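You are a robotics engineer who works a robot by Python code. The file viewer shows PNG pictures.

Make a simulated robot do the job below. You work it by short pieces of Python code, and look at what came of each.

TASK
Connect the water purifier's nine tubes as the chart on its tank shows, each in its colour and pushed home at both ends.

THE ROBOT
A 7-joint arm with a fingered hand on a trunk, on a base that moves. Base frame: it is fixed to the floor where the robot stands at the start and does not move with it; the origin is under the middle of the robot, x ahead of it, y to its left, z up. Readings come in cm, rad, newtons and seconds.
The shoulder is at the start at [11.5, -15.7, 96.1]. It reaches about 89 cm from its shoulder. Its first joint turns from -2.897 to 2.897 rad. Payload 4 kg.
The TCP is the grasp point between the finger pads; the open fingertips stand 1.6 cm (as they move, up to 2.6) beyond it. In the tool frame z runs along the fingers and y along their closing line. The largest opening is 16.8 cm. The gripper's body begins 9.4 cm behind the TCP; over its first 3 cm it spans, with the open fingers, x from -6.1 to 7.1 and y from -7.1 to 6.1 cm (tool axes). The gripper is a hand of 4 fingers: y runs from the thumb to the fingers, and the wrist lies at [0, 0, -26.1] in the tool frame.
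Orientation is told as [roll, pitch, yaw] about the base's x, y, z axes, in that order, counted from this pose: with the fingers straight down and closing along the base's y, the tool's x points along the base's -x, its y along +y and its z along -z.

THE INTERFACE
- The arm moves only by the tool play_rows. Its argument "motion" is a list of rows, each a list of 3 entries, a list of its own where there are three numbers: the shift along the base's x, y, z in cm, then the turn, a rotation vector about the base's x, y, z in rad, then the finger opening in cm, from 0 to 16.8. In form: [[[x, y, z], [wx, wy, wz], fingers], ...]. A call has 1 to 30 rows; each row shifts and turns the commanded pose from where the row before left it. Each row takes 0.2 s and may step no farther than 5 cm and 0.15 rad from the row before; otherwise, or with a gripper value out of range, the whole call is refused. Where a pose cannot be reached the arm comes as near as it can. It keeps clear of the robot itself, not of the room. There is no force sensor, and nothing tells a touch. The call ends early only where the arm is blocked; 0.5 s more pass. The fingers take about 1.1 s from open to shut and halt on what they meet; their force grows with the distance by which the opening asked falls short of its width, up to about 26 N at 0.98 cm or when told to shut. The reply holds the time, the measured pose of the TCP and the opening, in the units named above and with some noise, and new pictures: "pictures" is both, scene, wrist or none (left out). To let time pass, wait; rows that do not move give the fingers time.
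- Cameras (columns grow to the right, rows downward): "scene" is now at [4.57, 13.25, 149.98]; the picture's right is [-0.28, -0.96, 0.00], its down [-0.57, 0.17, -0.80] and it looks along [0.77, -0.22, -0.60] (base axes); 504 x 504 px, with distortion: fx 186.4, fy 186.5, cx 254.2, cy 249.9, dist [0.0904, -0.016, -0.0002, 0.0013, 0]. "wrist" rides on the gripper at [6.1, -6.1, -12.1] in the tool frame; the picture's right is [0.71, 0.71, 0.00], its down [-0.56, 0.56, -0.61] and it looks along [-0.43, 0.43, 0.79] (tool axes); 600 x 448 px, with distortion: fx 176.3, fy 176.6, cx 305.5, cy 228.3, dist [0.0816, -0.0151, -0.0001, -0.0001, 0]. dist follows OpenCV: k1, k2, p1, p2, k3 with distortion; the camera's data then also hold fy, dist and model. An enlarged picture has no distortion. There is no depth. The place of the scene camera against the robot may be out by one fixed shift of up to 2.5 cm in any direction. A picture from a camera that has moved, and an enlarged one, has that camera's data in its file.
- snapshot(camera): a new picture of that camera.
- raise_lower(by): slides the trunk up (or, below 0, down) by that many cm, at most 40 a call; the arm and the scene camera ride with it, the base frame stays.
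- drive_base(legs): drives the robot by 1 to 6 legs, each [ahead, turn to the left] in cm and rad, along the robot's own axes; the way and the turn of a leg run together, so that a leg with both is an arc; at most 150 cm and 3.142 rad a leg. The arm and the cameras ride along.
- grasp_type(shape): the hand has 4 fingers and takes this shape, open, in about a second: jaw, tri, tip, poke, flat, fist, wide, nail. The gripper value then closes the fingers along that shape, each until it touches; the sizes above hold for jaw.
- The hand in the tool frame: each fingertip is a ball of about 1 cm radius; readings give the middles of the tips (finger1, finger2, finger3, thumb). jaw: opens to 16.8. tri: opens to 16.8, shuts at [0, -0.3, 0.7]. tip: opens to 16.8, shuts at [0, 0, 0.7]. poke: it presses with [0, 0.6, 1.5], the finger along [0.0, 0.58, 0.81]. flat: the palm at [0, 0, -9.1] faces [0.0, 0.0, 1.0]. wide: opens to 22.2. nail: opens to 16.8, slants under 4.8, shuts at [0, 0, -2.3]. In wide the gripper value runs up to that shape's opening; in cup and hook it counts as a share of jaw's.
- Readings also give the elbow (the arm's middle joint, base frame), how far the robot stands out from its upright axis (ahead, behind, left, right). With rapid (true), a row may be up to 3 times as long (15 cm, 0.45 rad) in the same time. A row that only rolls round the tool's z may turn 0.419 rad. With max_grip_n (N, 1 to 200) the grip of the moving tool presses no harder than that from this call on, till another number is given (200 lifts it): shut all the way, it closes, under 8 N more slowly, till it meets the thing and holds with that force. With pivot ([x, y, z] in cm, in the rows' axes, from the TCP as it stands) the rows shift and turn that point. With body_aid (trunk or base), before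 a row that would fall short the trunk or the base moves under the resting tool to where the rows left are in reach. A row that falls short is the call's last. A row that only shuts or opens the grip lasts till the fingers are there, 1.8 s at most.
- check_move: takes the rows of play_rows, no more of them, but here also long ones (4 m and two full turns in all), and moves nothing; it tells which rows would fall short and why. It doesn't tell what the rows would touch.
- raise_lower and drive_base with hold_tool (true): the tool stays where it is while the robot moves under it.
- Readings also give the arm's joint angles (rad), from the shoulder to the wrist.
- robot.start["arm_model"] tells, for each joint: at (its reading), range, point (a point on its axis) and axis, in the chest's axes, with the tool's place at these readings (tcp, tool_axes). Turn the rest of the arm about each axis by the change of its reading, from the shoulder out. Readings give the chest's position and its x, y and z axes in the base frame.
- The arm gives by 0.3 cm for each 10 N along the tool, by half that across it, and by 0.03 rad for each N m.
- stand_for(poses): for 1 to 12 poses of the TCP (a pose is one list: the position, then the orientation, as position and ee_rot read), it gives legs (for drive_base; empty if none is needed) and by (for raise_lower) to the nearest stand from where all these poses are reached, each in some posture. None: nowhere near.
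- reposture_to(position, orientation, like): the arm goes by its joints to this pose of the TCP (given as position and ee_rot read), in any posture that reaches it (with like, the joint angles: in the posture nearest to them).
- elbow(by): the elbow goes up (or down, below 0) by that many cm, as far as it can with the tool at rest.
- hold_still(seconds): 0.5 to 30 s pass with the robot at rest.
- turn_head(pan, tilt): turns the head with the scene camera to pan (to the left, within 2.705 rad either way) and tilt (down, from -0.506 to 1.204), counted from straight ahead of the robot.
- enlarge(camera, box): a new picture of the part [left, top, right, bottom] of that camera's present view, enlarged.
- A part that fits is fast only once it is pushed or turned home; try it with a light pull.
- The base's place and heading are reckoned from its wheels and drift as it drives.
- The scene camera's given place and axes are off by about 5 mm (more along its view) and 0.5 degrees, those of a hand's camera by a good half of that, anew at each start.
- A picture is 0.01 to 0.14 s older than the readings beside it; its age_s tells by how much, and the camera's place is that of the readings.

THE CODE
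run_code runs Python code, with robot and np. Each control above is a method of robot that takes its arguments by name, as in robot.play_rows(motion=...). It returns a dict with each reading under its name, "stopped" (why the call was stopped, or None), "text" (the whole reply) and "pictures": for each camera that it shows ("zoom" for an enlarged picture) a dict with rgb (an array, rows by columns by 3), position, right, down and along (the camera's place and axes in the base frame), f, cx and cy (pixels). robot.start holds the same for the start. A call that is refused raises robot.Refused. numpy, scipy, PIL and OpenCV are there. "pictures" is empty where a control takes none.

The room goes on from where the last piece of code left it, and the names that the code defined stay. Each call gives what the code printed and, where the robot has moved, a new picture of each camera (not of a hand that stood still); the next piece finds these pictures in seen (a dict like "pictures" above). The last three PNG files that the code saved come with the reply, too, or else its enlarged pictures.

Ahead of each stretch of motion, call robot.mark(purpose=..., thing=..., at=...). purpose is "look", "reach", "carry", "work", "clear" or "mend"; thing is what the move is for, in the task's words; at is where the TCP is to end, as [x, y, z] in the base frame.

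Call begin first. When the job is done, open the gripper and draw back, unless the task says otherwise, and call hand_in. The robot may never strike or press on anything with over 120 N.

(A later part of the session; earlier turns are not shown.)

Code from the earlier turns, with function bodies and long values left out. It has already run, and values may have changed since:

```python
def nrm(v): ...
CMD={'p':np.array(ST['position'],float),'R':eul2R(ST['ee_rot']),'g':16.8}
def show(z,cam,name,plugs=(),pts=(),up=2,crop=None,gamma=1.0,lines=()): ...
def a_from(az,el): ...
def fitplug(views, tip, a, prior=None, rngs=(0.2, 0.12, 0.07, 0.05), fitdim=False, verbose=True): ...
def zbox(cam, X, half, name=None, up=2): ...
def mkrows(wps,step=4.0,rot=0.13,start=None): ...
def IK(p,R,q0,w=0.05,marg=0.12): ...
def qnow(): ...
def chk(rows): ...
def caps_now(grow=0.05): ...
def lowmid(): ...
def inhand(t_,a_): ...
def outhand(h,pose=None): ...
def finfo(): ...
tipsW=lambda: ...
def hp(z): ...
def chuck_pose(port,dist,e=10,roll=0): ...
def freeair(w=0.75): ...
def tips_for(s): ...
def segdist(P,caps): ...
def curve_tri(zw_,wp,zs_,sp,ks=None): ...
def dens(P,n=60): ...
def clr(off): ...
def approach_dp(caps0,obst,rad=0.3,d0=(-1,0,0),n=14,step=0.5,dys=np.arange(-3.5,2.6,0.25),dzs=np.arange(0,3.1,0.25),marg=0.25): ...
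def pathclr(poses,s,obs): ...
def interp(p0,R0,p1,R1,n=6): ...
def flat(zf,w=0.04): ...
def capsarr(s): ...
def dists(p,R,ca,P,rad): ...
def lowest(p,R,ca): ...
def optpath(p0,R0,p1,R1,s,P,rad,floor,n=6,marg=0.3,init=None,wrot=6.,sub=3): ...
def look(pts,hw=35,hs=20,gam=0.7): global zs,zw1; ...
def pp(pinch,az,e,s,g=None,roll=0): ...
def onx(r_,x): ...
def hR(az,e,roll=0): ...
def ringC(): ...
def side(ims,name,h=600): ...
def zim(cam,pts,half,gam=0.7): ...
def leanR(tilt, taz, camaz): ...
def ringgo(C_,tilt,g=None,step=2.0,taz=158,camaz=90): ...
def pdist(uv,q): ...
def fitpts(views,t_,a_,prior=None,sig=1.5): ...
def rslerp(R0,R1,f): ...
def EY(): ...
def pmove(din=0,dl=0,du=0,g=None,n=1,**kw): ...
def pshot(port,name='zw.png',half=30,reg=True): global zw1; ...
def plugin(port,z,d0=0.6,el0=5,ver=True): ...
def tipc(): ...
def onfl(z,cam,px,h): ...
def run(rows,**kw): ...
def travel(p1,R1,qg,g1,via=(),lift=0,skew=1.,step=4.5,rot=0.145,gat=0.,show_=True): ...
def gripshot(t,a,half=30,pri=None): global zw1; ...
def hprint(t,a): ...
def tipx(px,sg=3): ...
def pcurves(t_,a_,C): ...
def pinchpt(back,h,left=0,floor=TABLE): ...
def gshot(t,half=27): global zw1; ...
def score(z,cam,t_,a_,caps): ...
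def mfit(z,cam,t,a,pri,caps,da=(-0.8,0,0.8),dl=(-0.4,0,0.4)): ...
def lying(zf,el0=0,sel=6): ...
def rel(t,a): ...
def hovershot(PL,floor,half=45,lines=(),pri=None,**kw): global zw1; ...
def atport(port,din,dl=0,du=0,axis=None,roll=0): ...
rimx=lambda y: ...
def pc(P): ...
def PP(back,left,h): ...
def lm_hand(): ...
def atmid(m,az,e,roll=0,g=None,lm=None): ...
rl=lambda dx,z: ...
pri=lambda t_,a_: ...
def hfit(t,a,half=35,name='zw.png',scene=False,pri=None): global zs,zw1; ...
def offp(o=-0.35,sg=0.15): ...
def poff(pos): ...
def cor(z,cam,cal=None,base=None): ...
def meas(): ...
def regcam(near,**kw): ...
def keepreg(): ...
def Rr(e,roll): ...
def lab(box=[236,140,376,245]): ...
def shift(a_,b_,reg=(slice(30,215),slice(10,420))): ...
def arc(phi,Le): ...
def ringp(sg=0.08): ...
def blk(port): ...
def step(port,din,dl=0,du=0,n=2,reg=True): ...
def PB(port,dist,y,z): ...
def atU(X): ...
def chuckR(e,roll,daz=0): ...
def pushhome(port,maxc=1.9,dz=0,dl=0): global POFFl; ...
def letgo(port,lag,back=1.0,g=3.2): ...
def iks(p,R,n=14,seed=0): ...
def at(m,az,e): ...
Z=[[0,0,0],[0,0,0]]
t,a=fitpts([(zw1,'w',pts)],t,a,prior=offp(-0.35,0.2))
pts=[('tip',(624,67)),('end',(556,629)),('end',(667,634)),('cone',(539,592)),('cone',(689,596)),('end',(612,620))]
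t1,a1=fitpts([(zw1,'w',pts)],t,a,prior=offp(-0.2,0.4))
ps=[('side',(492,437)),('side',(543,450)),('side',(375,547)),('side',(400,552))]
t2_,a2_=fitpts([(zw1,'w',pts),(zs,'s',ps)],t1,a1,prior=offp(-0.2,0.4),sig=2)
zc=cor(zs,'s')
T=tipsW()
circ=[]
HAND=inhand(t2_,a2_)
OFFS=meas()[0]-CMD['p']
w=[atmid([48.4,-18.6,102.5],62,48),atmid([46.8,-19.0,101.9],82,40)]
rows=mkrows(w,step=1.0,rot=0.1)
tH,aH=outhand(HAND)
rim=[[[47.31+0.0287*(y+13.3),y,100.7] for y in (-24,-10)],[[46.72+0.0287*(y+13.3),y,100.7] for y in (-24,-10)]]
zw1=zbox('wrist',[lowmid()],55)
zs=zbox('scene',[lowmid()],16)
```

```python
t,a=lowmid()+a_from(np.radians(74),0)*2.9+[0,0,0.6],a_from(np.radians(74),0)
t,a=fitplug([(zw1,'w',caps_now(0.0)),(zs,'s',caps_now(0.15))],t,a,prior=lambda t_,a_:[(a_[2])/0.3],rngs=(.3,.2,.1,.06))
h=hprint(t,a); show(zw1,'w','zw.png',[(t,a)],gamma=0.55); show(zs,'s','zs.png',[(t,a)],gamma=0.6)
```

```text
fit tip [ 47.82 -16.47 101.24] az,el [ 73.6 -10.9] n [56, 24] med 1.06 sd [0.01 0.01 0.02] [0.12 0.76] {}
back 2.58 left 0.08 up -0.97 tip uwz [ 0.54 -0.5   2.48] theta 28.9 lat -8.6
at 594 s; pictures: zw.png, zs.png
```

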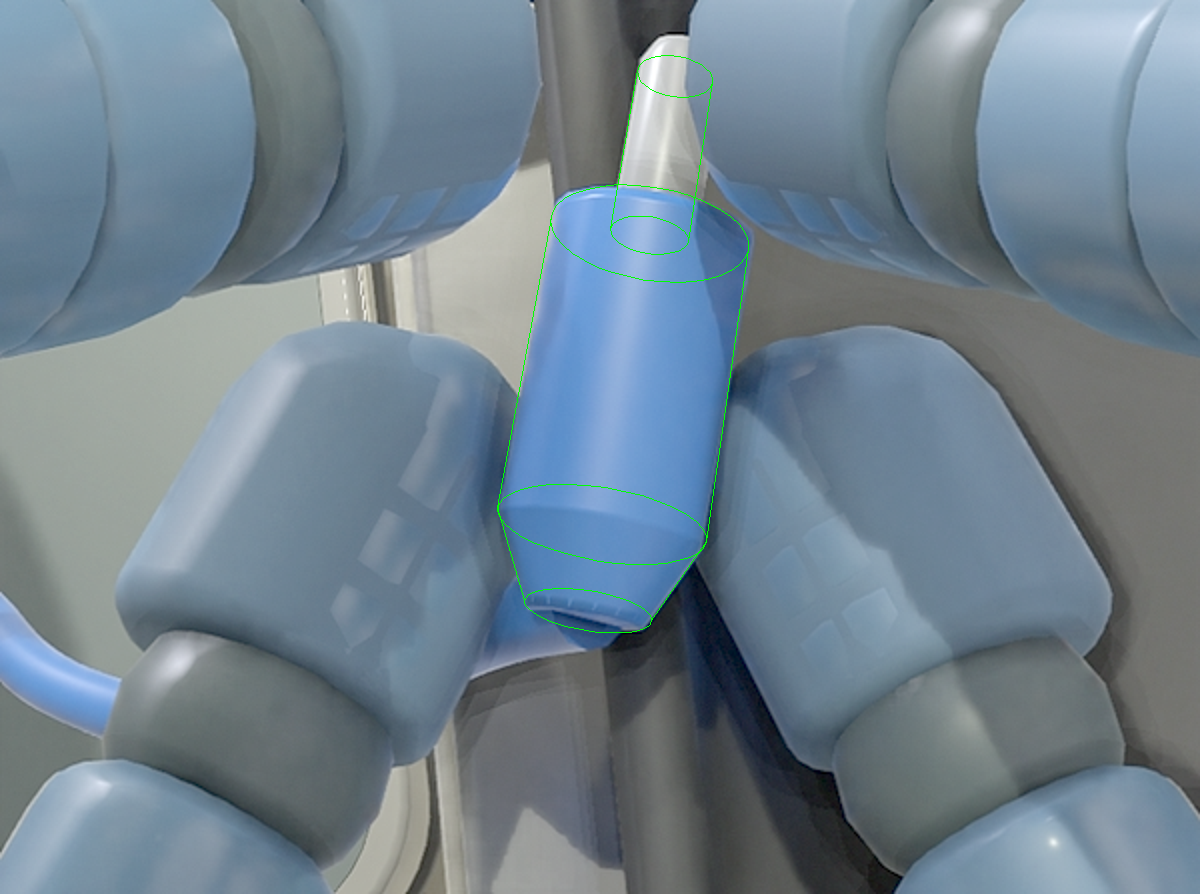

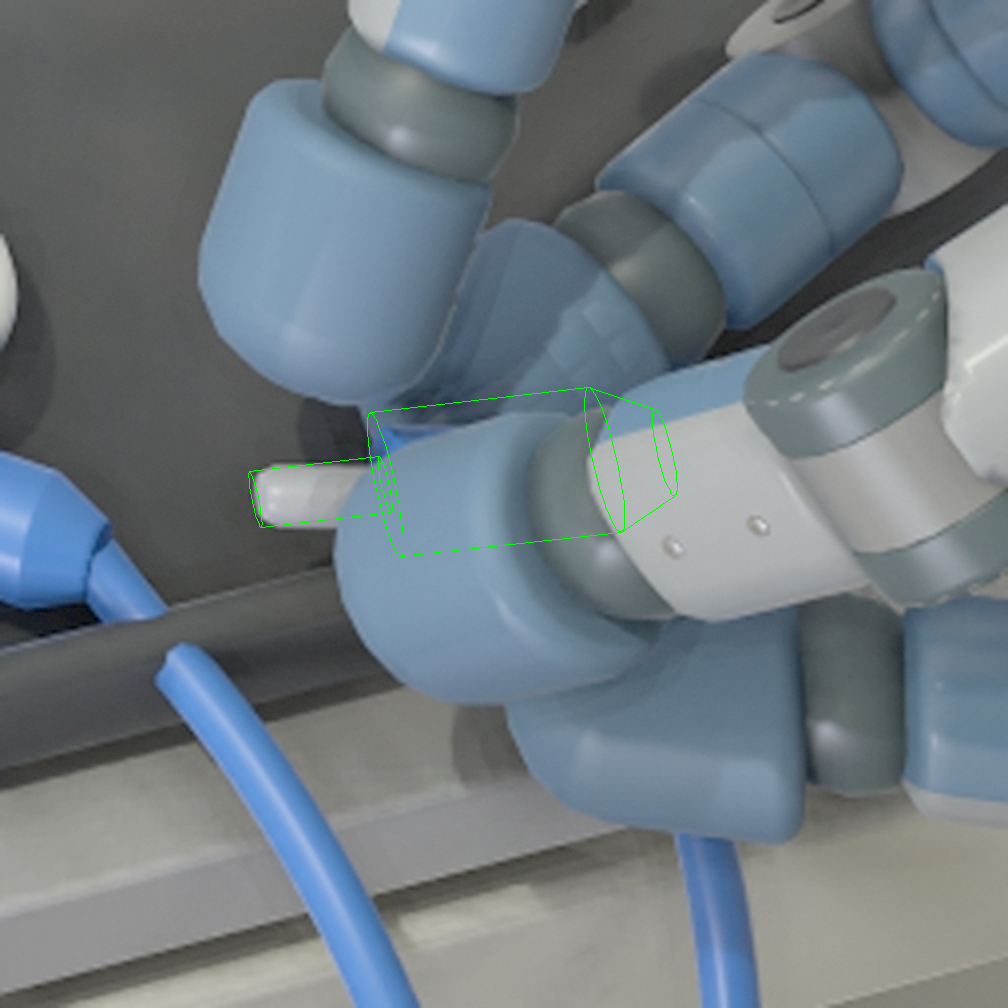

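```python
r=run([Z+[1.5]],max_grip_n=8,quiet=True); finfo()
r=run([Z+[0.7],Z+[0.7]],max_grip_n=14)
finfo(); print(lowmid())
gshot(lowmid(),35)
zs=zbox('scene',[lowmid()],16); show(zs,'s','zs.png',gamma=0.6)
```

```text
g 2.1 tips(u,w,z): cam side [ 0.88 -0.81  0.33] [0.95 0.95 0.31] far side [-1.24 -1.33  0.47] [-1.26  1.36  0.61] z world [102.89 101.17 101.09 102.97]
t 595.5 stop None cmd [ 47.07 -18.97 101.97] read-cmd [-0.14  0.2   0.51] g 1.99 q [ 0.99  0.27  0.3   2.17 -1.36  1.24  0.86]
   err [-0.07  0.33  0.46] [0.   0.01 0.01]
g 1.99 tips(u,w,z): cam side [ 0.76 -0.78  0.35] [0.89 0.86 0.29] far side [-1.16 -1.24  0.46] [-1.31  1.27  0.5 ] z world [102.79 101.25 101.12 102.94]
[ 46.93 -19.05 101.18]
at 596 s; pictures: scene, wrist, zw.png, zs.png
```

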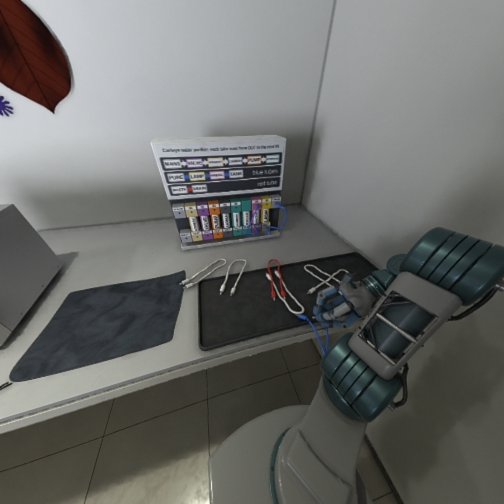

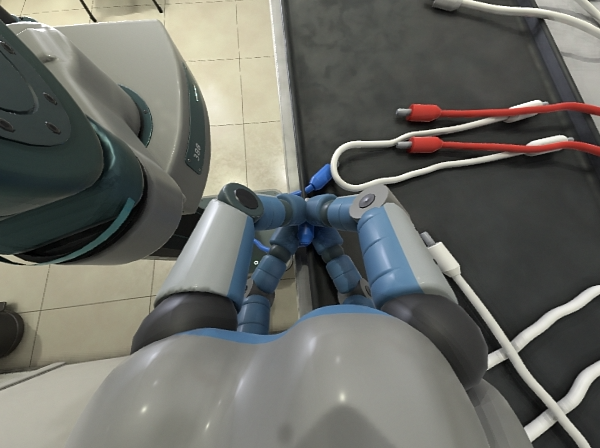

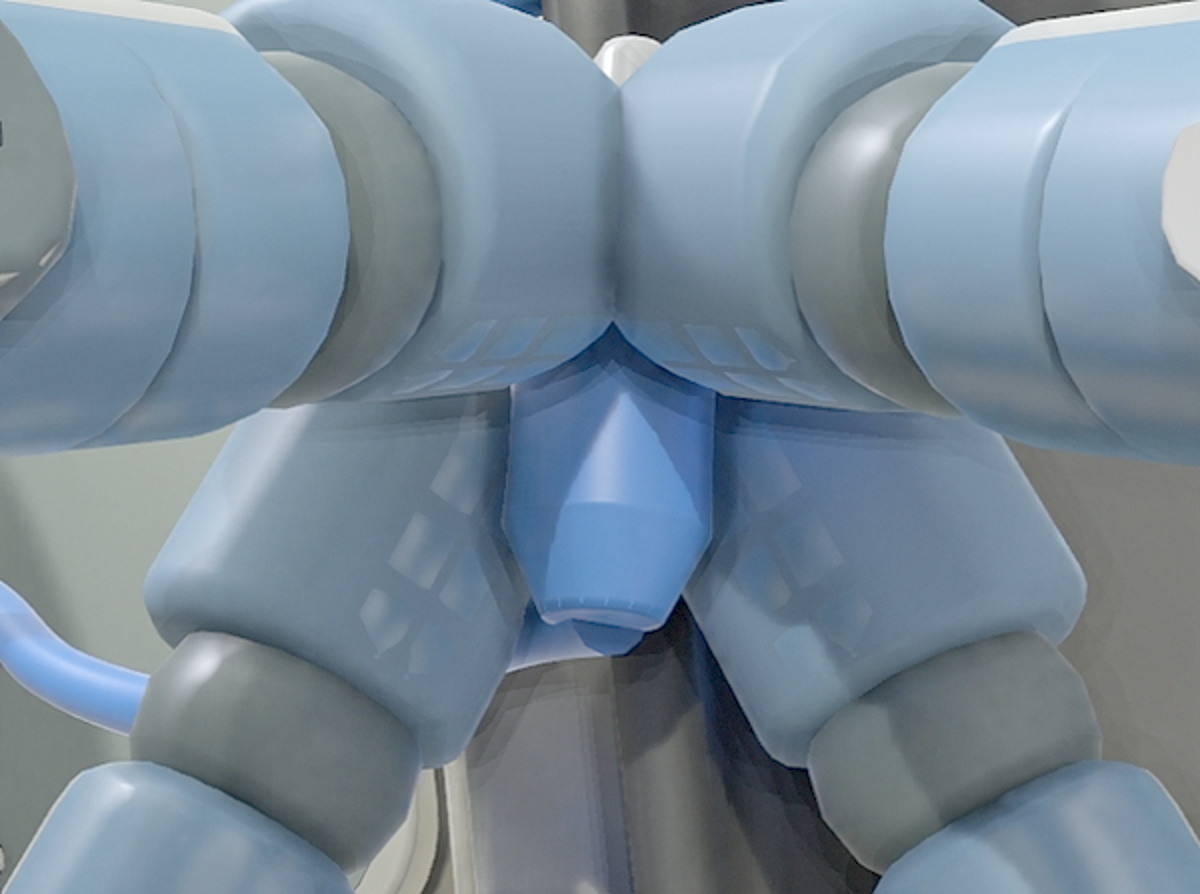

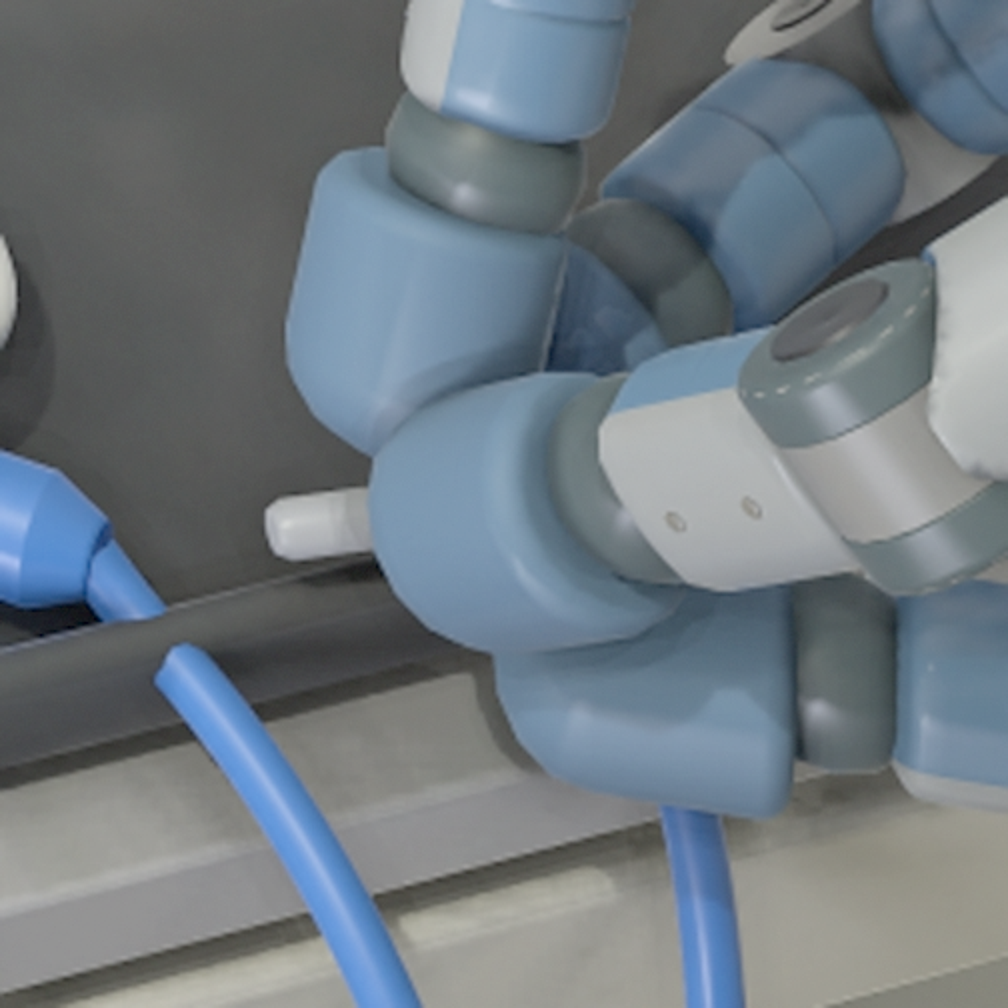

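```python
t,a=lowmid()+a_from(np.radians(80),0)*2.8+[0,0,0.3],a_from(np.radians(80),np.radians(-3))
pts=[('tip',(630,35)),('end',(543,620)),('end',(660,626)),('cone',(522,575)),('cone',(688,585)),('end',(602,609)),('side',(504,490)),('side',(712,495)),('side',(510,400)),('side',(715,400)),('rear',(608,502))]
ps=[('pin',(320,492)),('pin',(320,557))]
print(list(pcurves(t,a,t+[0,0,10]).keys()))
t1,a1=fitpts([(zw1,'w',pts)],t,a,prior=offp(-0.45,0.25)); h=hprint(t1,a1)
show(zs,'s','zs.png',[(t1,a1)],gamma=0.6); show(zw1,'w','zw.png',[(t1,a1)],gamma=0.55)
```

```text
['tip', 'front', 'rear', 'end', 'side', 'pin', 'cone', 'endf']
fit [ 47.44 -16.27 101.68] [79.8 -3.6] res [-0.9  3.   3.8 -0.6 -1.   1.  -0.6  1.  -0.9  1.2 -2.7 -0.9  0.1] sd [0.02 0.02 0.05] [0.35 0.61]
back 2.79 left 0.01 up -0.67 tip uwz [ 0.96 -0.12  2.32] theta 36.4 lat -2.6
at 596 s; pictures: zs.png, zw.png
```

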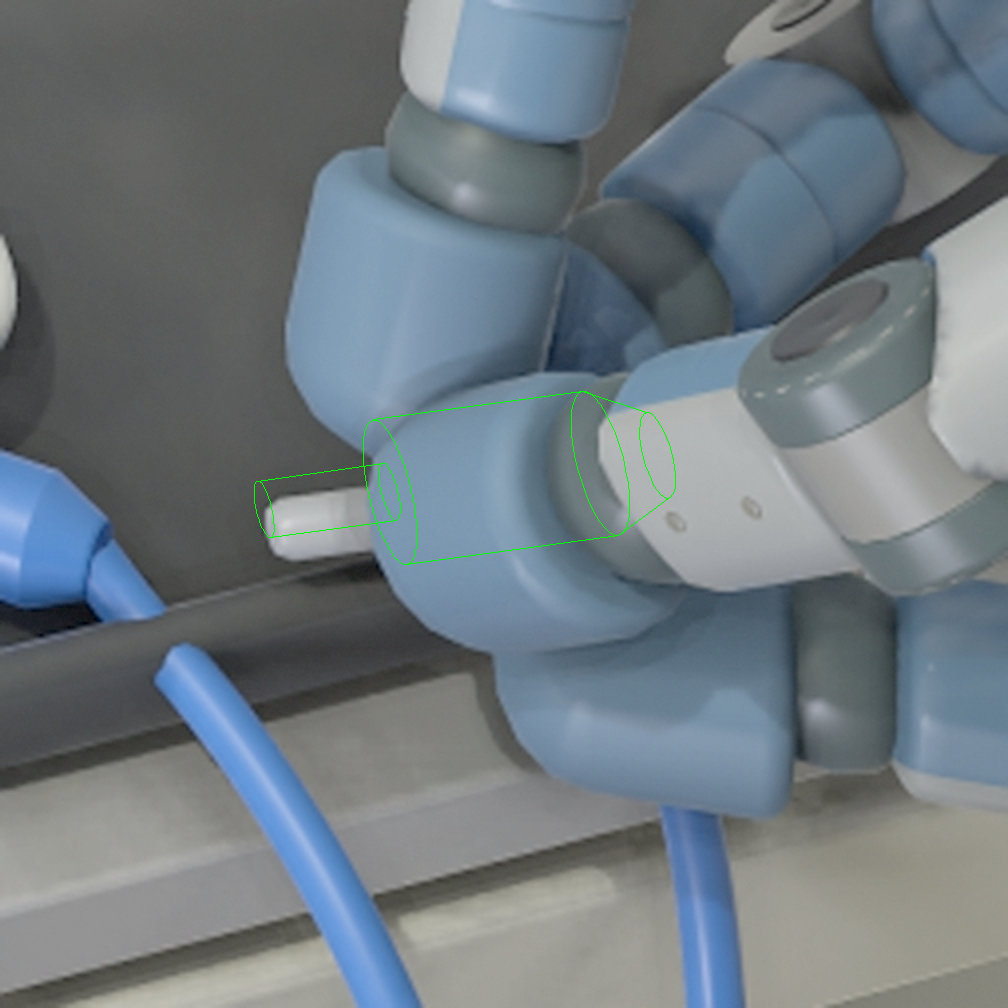

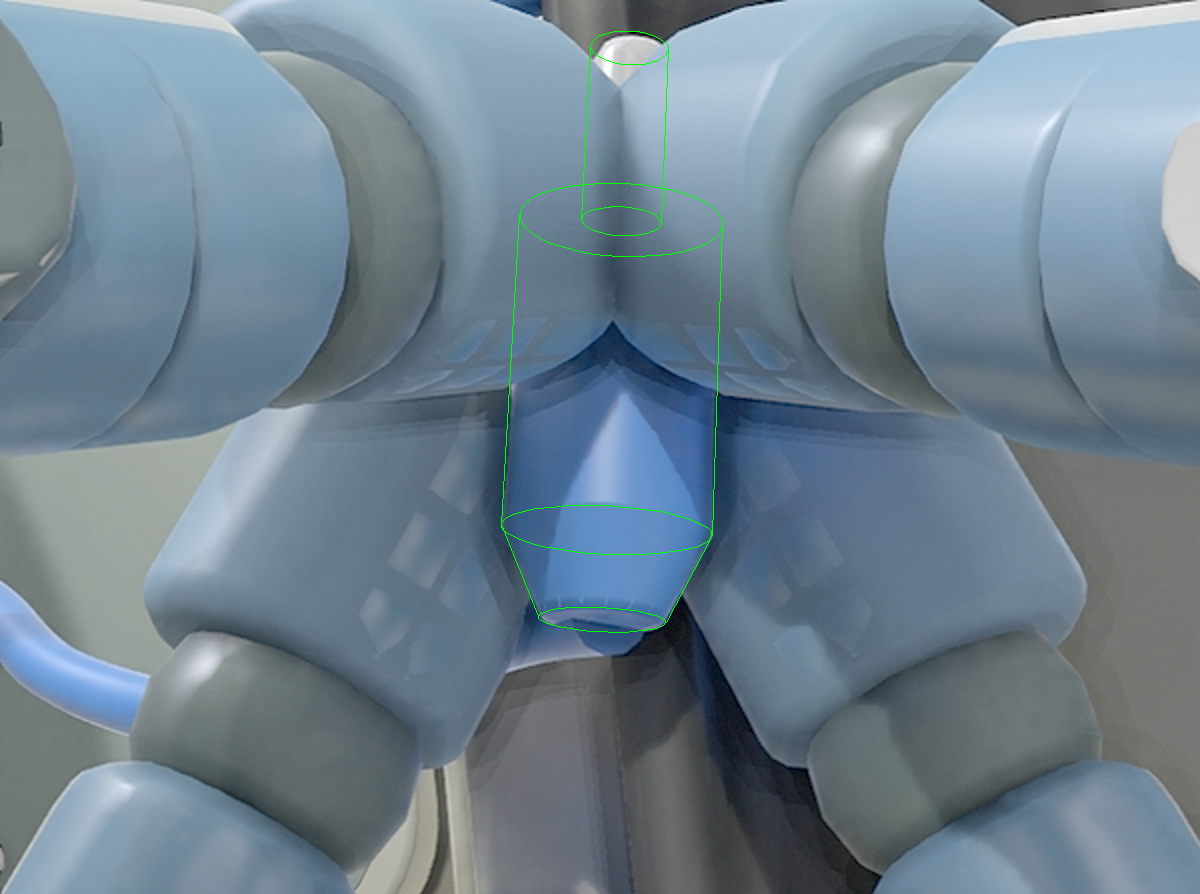

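```python
ps=[('pin',(300,495)),('pin',(355,487)),('pin',(300,560)),('pin',(360,553))]
t1,a1=fitpts([(zw1,'w',[p for p in pts if p[0] not in('side',)]),(zs,'s',ps)],t1-[0,0,0.3],a1,prior=offp(-0.4,0.25)); HAND=hprint(t1,a1)
show(zs,'s','zs.png',[(t1,a1)],gamma=0.6); show(zw1,'w','zw.png',[(t1,a1)],gamma=0.55)
zb=zbox('scene',[[47,-15,100],[38,-25,95]],25); show(zb,'s','a.png',gamma=0.6)
```

```text
fit [ 47.33 -16.19 101.47] [81.5 -2. ] res [-4.7  1.9  5.4  0.  -3.5  1.3 -4.3 -1.6 -1.4  2.5  3.9  0.1 -0.4] sd [0.04 0.01 0.06] [0.6  0.55]
back 2.88 left -0.03 up -0.39 tip uwz [ 0.84 -0.    2.51] theta 38.0 lat -0.8
at 596 s; pictures: zs.png, zw.png, a.png
```

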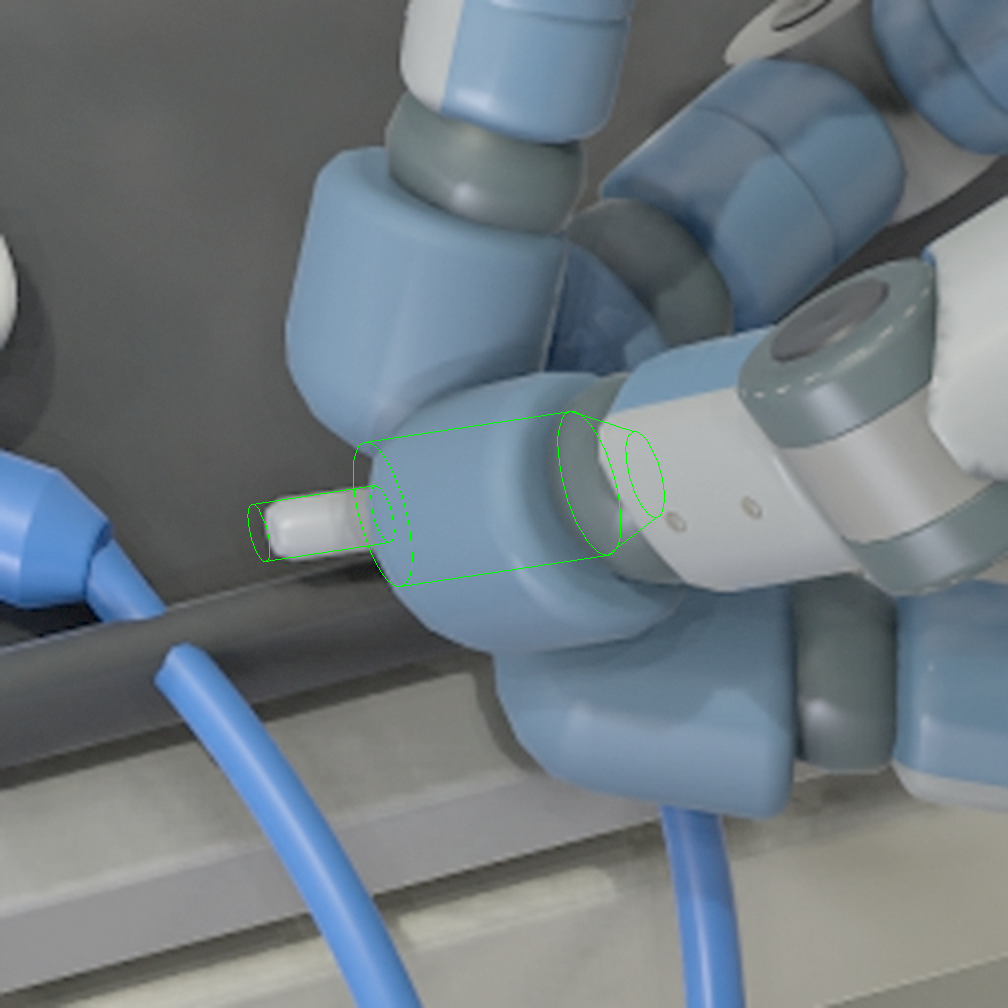

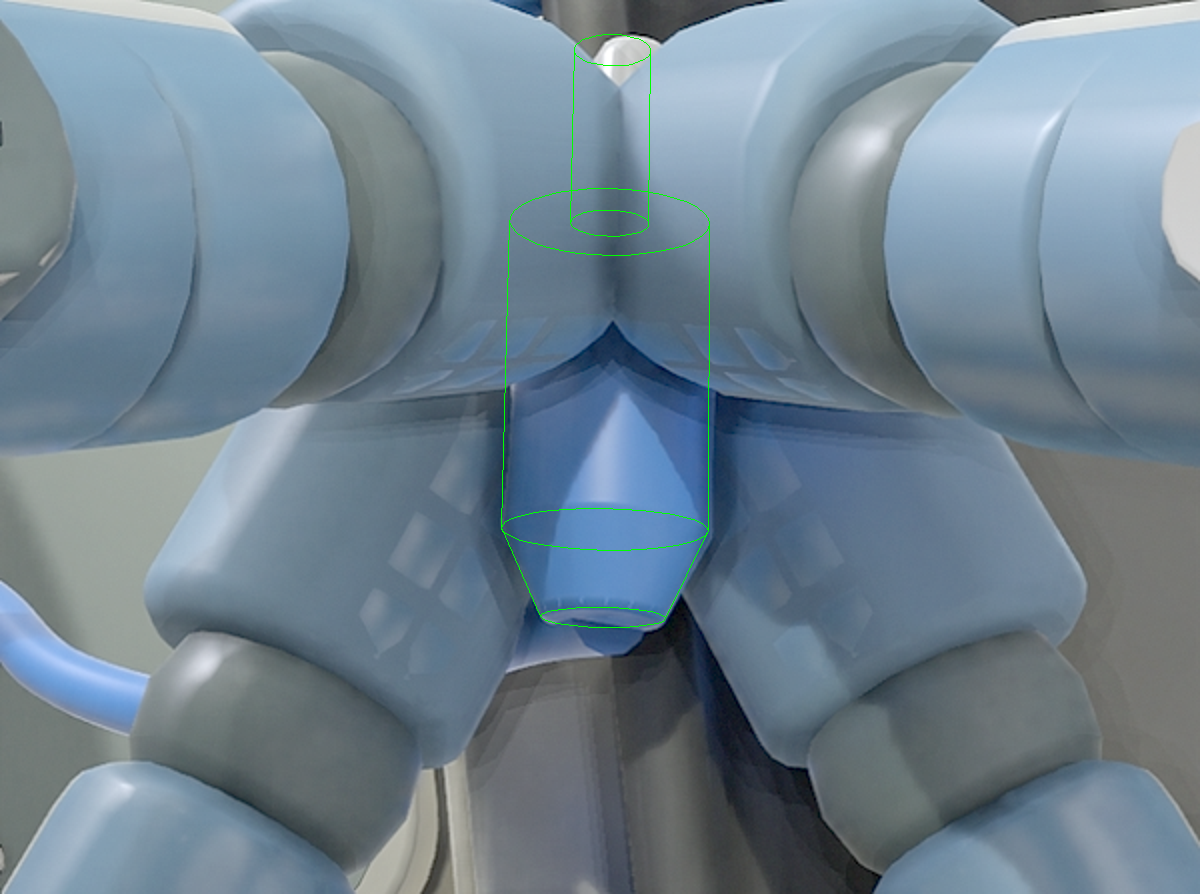

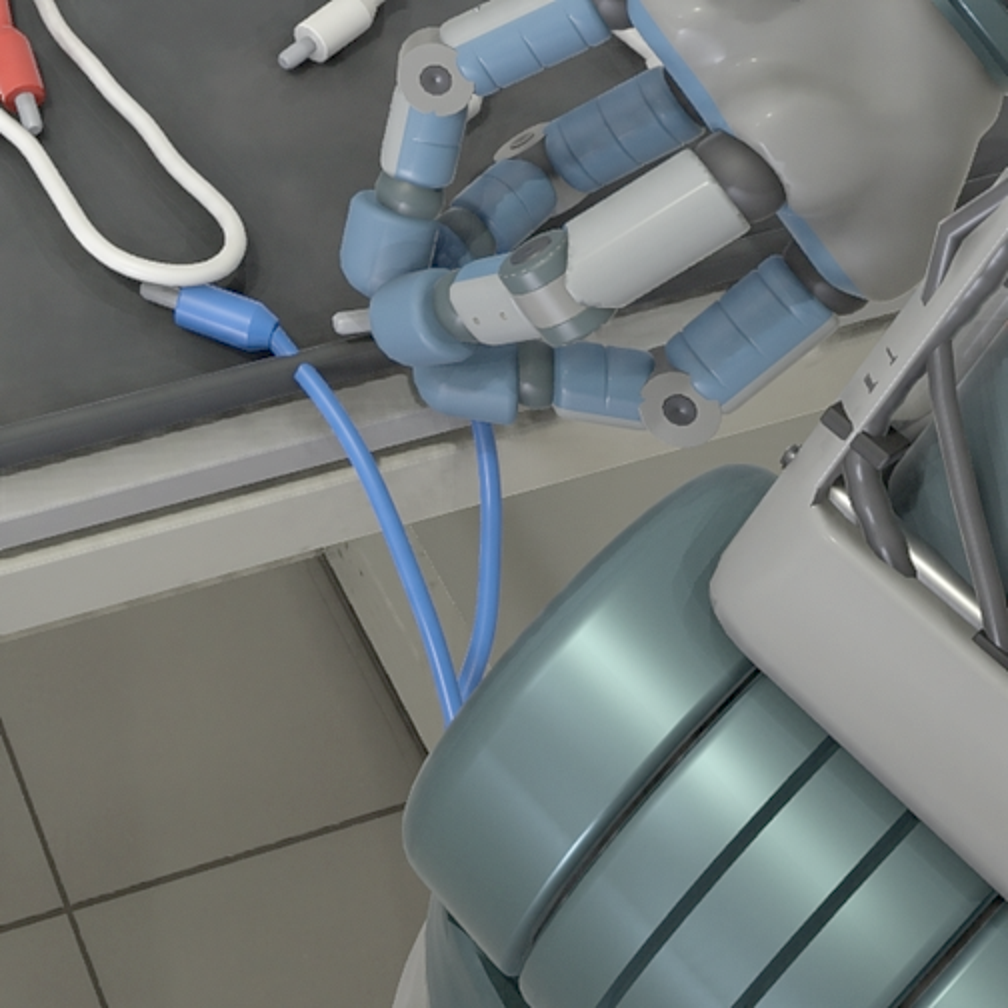

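```python
t1,a1=fitpts([(zw1,'w',[p for p in pts if p[0] not in('side',)])],t1,a1,prior=offp(-0.47,0.04)); HAND=hprint(t1,a1)
for P_,az,e in [([52,-16,124],55,38),([52,-16,132],45,36),([54,-16,137],35,36),([80,-35,134],-10,30)]:
    R_=hR(az,e); print(P_,az,[q.round(2).tolist() for q in iks(np.array(P_),R_)][:2])
print(qnow())
```

```text
fit [ 47.47 -16.25 101.6 ] [79.4 -2.7] res [-1.7  3.1  3.6  0.4 -1.4  0.9 -3.7 -2.   0.2] sd [0.05 0.01 0.03] [0.78 0.49]
back 2.83 left 0.01 up -0.55 tip uwz [ 0.92 -0.15  2.4 ] theta 37.3 lat -2.9
[52, -16, 124] 55 []
[52, -16, 132] 45 []
[54, -16, 137] 35 []
[80, -35, 134] -10 [[0.77, 0.04, 0.16, 1.12, -0.77, 0.75, 2.59]]
[ 0.99  0.27  0.3   2.17 -1.36  1.24  0.86]
at 596 s; pictures: none, as the robot has not moved
```

```python
def scan(P_,azs,es,q0,roll=0):
    for az in azs:
        o=[]
        for e in es:
            q,er=IK(np.array(P_,float),hR(az,e,roll),q0); o.append('e%d:%s'%(e,np.round(q,1).tolist() if er<0.1 else 'x%.1f'%er))
        print(P_,'az',az,' '.join(o))
for P_ in ([52,-16,115],[54,-16,124],[56,-16,132],[58,-16,137]):
    scan(P_,(60,35,10),(30,15,0),[0.9,0.3,0.2,2.1,-1.2,1.1,1.2])
```

```text
[52, -16, 115] az 60 e30:x2.4 e15:x4.6 e0:x7.6
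[52, -16, 115] az 35 e30:[1.9, -1.0, -0.1, 2.3, -1.3, 0.4, 1.8] e15:[2.1, -1.2, 0.1, 2.3, -1.4, 0.2, 1.5] e0:x2.2
[52, -16, 115] az 10 e30:[2.3, -1.8, -0.3, 2.3, -0.6, 0.2, 2.1] e15:[2.6, -1.9, -0.0, 2.4, -0.9, -0.2, 1.8] e0:[2.7, -1.8, 0.3, 2.4, -1.3, -0.5, 1.3]
[54, -16, 124] az 60 e30:x5.2 e15:x6.2 e0:x8.0
[54, -16, 124] az 35 e30:[2.1, -1.2, -0.0, 1.7, -1.3, 0.5, 2.2] e15:[2.2, -1.3, 0.1, 1.9, -1.4, 0.2, 1.9] e0:x1.3
[54, -16, 124] az 10 e30:[1.5, -0.5, -0.7, 2.3, -1.2, 0.5, 2.4] e15:[2.1, -1.5, -0.4, 2.3, -0.7, 0.0, 2.1] e0:[2.5, -1.8, -0.1, 2.3, -1.0, -0.4, 1.8]
[56, -16, 132] az 60 e30:x7.3 e15:x7.3 e0:x7.8
[56, -16, 132] az 35 e30:x0.9 e15:[2.1, -1.3, 0.1, 1.5, -1.4, 0.3, 2.3] e0:x0.4
[56, -16, 132] az 10 e30:[1.5, -0.6, -0.6, 1.8, -1.2, 0.7, 2.7] e15:[1.5, -0.5, -0.7, 2.2, -1.2, 0.3, 2.5] e0:[2.0, -1.4, -0.5, 2.3, -0.8, -0.2, 2.2]
[58, -16, 137] az 60 e30:x8.5 e15:x7.6 e0:x7.3
[58, -16, 137] az 35 e30:x2.3 e15:x0.3 e0:[2.2, -1.4, 0.2, 1.5, -1.4, -0.0, 2.3]
[58, -16, 137] az 10 e30:[1.6, -1.1, -0.4, 1.5, -1.0, 0.8, 2.8] e15:[1.4, -0.5, -0.6, 1.9, -1.2, 0.4, 2.6] e0:[1.5, -0.4, -0.7, 2.3, -1.2, 0.0, 2.4]
at 596 s; pictures: none, as the robot has not moved
```

```python
p1=np.array([56,-16,127.]); R1=hR(3,25)
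via=[(CMD['p']+[0.5,0,4],hR(74,42)),(np.array([53,-17,115.]),hR(35,40))]
rows,poses,ok=travel(p1,R1,[1.4,-0.4,-0.7,2.2,-1.1,0.4,2.5],0.7,via=via,step=3.0,rot=0.12)
```

```text
via 0 err 0.23
q1 [ 1.34 -0.39 -0.87  2.27 -1.09  0.52  2.53] 0.0
[[47.1, -19.0, 102.0], [46.6, -20.7, 103.0], [46.7, -20.6, 104.1], [47.6, -19.2, 105.4], [49.9, -17.6, 107.9], [52.5, -17.0, 112.4], [53.4, -17.1, 117.1], [54.7, -17.1, 122.2], [56.0, -16.0, 127.0]]
lowest [99.2, 100.1, 101.2, 102.6, 105.0, 109.6, 114.3, 119.3, 123.8]
14 rows: every row is in reach
at 596 s; pictures: scene, wrist
```

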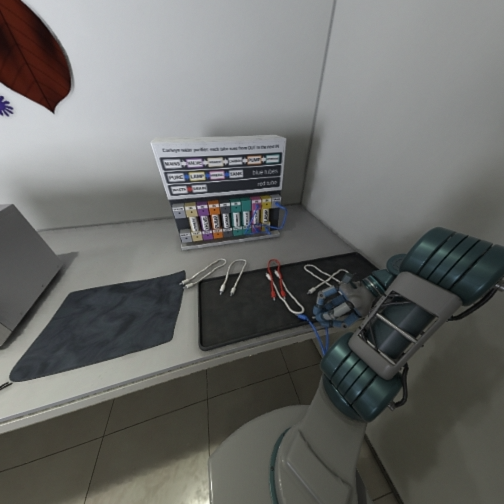

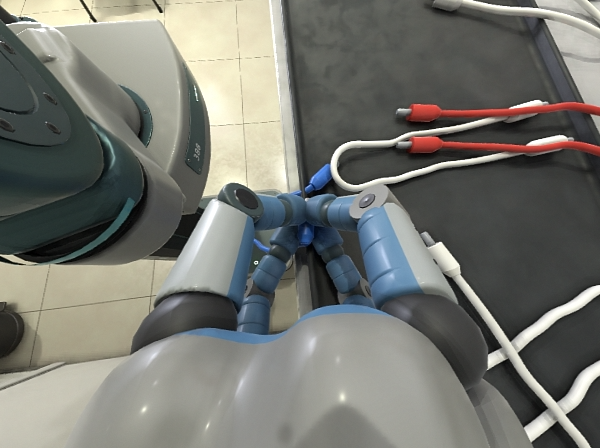

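```python
w=[(CMD['p']+[0,0,1.8],hR(80,43),None,1.0),(np.array([49,-18,108.]),hR(55,44),None),(np.array([53,-17,116.]),hR(26,38),None),(p1,R1,None)]
rows=mkrows(w,step=3.0,rot=0.12); r=chk(rows)
if 'every row' in r['text']:
    robot.mark(purpose='carry',thing='blue tube',at=p1.tolist())
    r=run(rows,max_grip_n=14); finfo()
    zs=zbox('scene',[[47,-15,100],[52,-16,112]],25); show(zs,'s','zs.png',gamma=0.6)
    gshot(lowmid(),60)
```

```text
15 rows: every row is in reach
t 599.0 stop None cmd [ 56. -16. 127.] read-cmd [-0.35  0.12  0.47] g 1.99 q [ 1.38 -0.49 -0.85  2.24 -1.03  0.54  2.53]
   err [-0.12  0.15  0.53] [0.   0.   0.01]
g 1.99 tips(u,w,z): cam side [ 0.76 -0.78  0.35] [0.75 0.81 0.26] far side [-1.16 -1.24  0.46] [-1.21  1.24  0.47] z world [128.08 126.29 126.24 128.1 ]
at 599 s; pictures: scene, wrist, zs.png, zw.png
```

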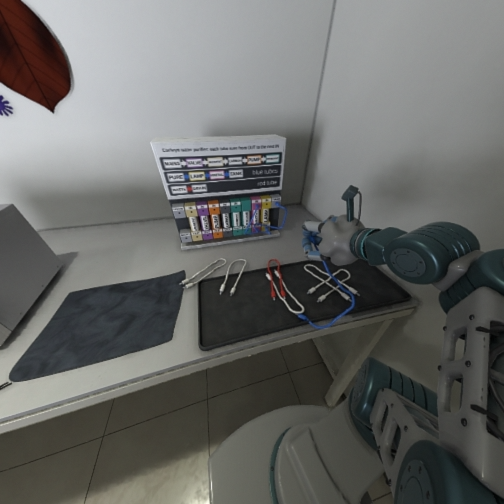

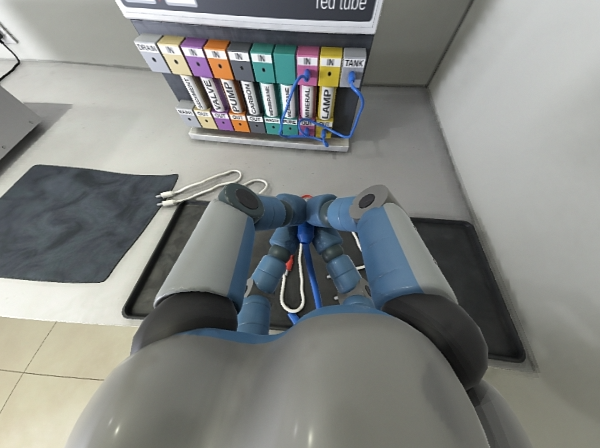

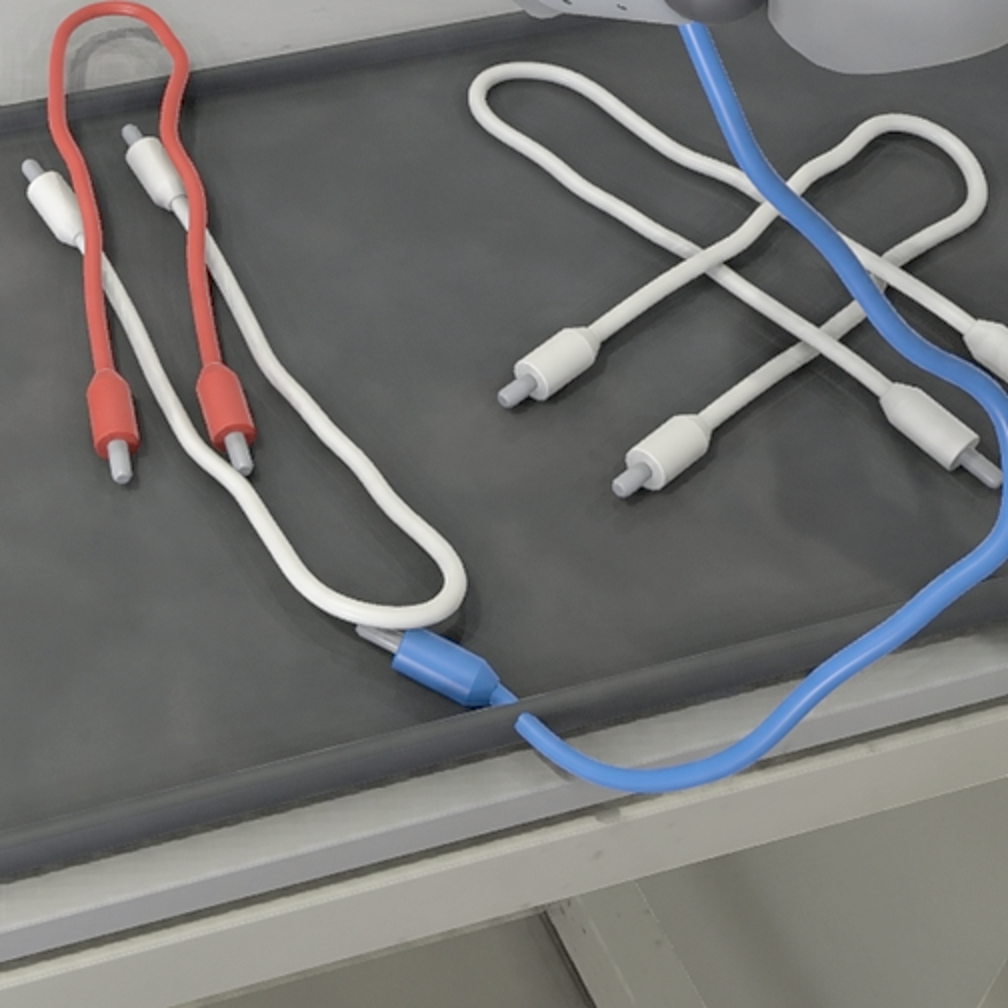

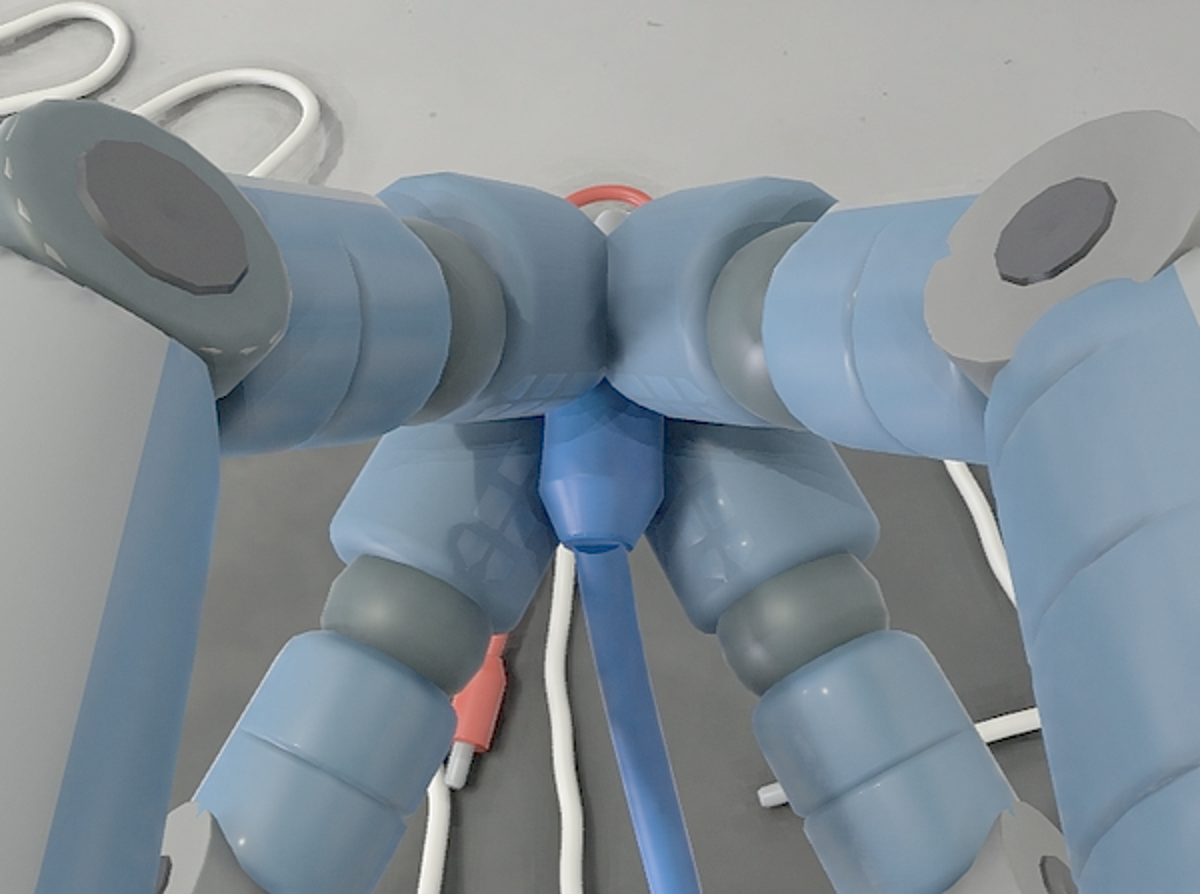

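```python
rows=mkrows([(CMD['p']+[-0.5,0,4.5],hR(3,20),None)],step=1.0); r=chk(rows)
r=run(rows,max_grip_n=14); finfo()
zs=zbox('scene',[[47,-15,100],[52,-16,114]],25); show(zs,'s','zs.png',gamma=0.6)
```

```text
5 rows: every row is in reach
t 600.5 stop None cmd [ 55.5 -16.  131.5] read-cmd [-0.26  0.32  0.29] g 1.99 q [ 1.45 -0.55 -0.83  2.14 -1.07  0.49  2.61]
   err [-0.21  0.24  0.38] [0.   0.   0.01]
g 1.99 tips(u,w,z): cam side [ 0.76 -0.78  0.35] [0.75 0.81 0.26] far side [-1.16 -1.24  0.46] [-1.21  1.24  0.47] z world [132.48 130.63 130.59 132.5 ]
at 600 s; pictures: scene, wrist, zs.png
```

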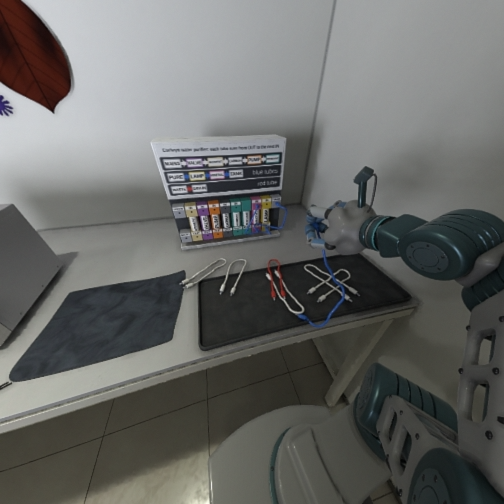

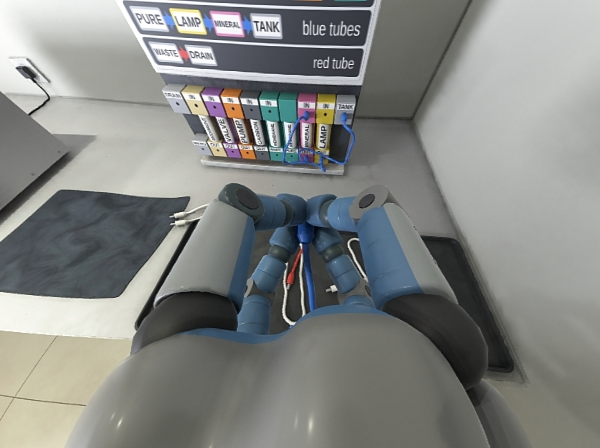

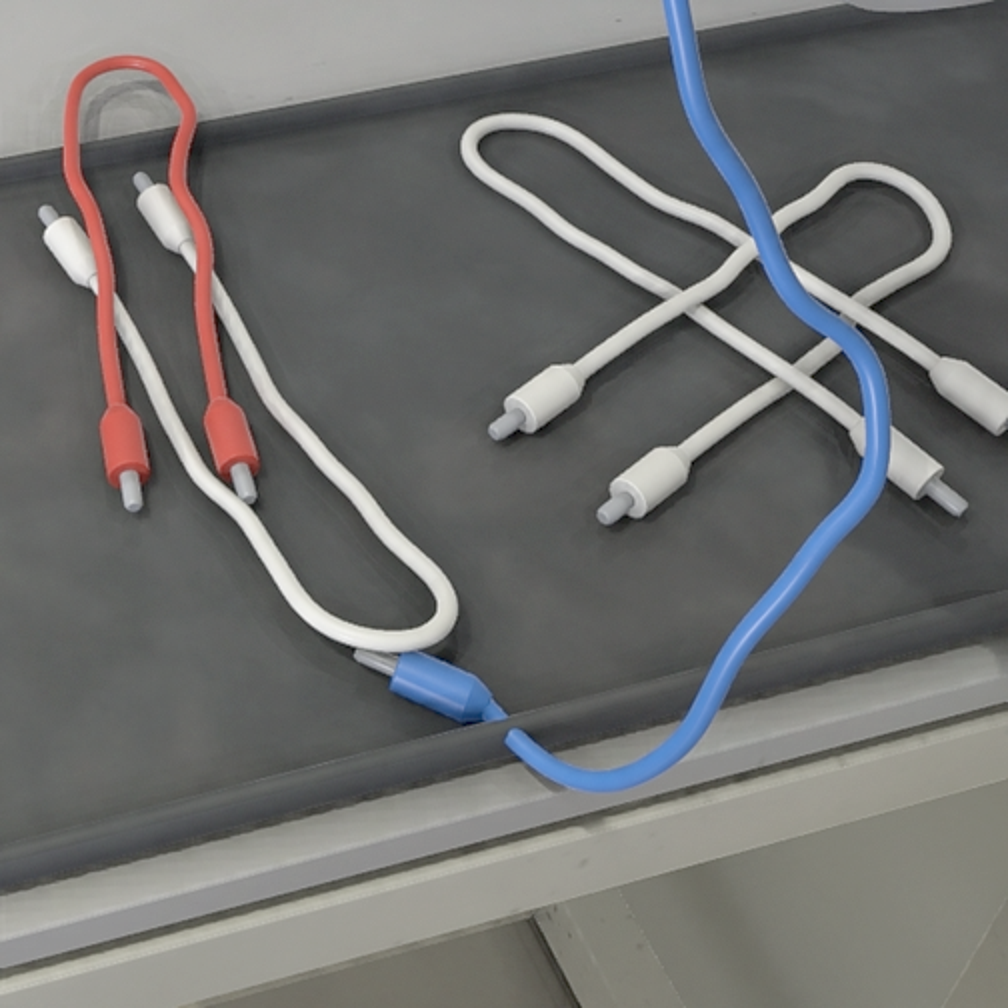

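```python
rows=mkrows([(CMD['p']+[-0.5,0,3],hR(3,16),None)],step=0.8); r=chk(rows)
r=run(rows,max_grip_n=14); finfo()
zs=zbox('scene',[[47,-15,100],[52,-16,114]],25); show(zs,'s','zs.png',gamma=0.6)
```

```text
4 rows: every row is in reach
t 601.6 stop None cmd [ 55.  -16.  134.5] read-cmd [-0.27  0.13  0.36] g 1.99 q [ 1.5  -0.58 -0.81  2.07 -1.09  0.45  2.65]
   err [-0.18  0.17  0.47] [0.   0.   0.01]
g 1.99 tips(u,w,z): cam side [ 0.76 -0.78  0.35] [0.75 0.81 0.26] far side [-1.16 -1.24  0.46] [-1.21  1.24  0.47] z world [135.6  133.72 133.68 135.61]
at 602 s; pictures: scene, wrist, zs.png
```

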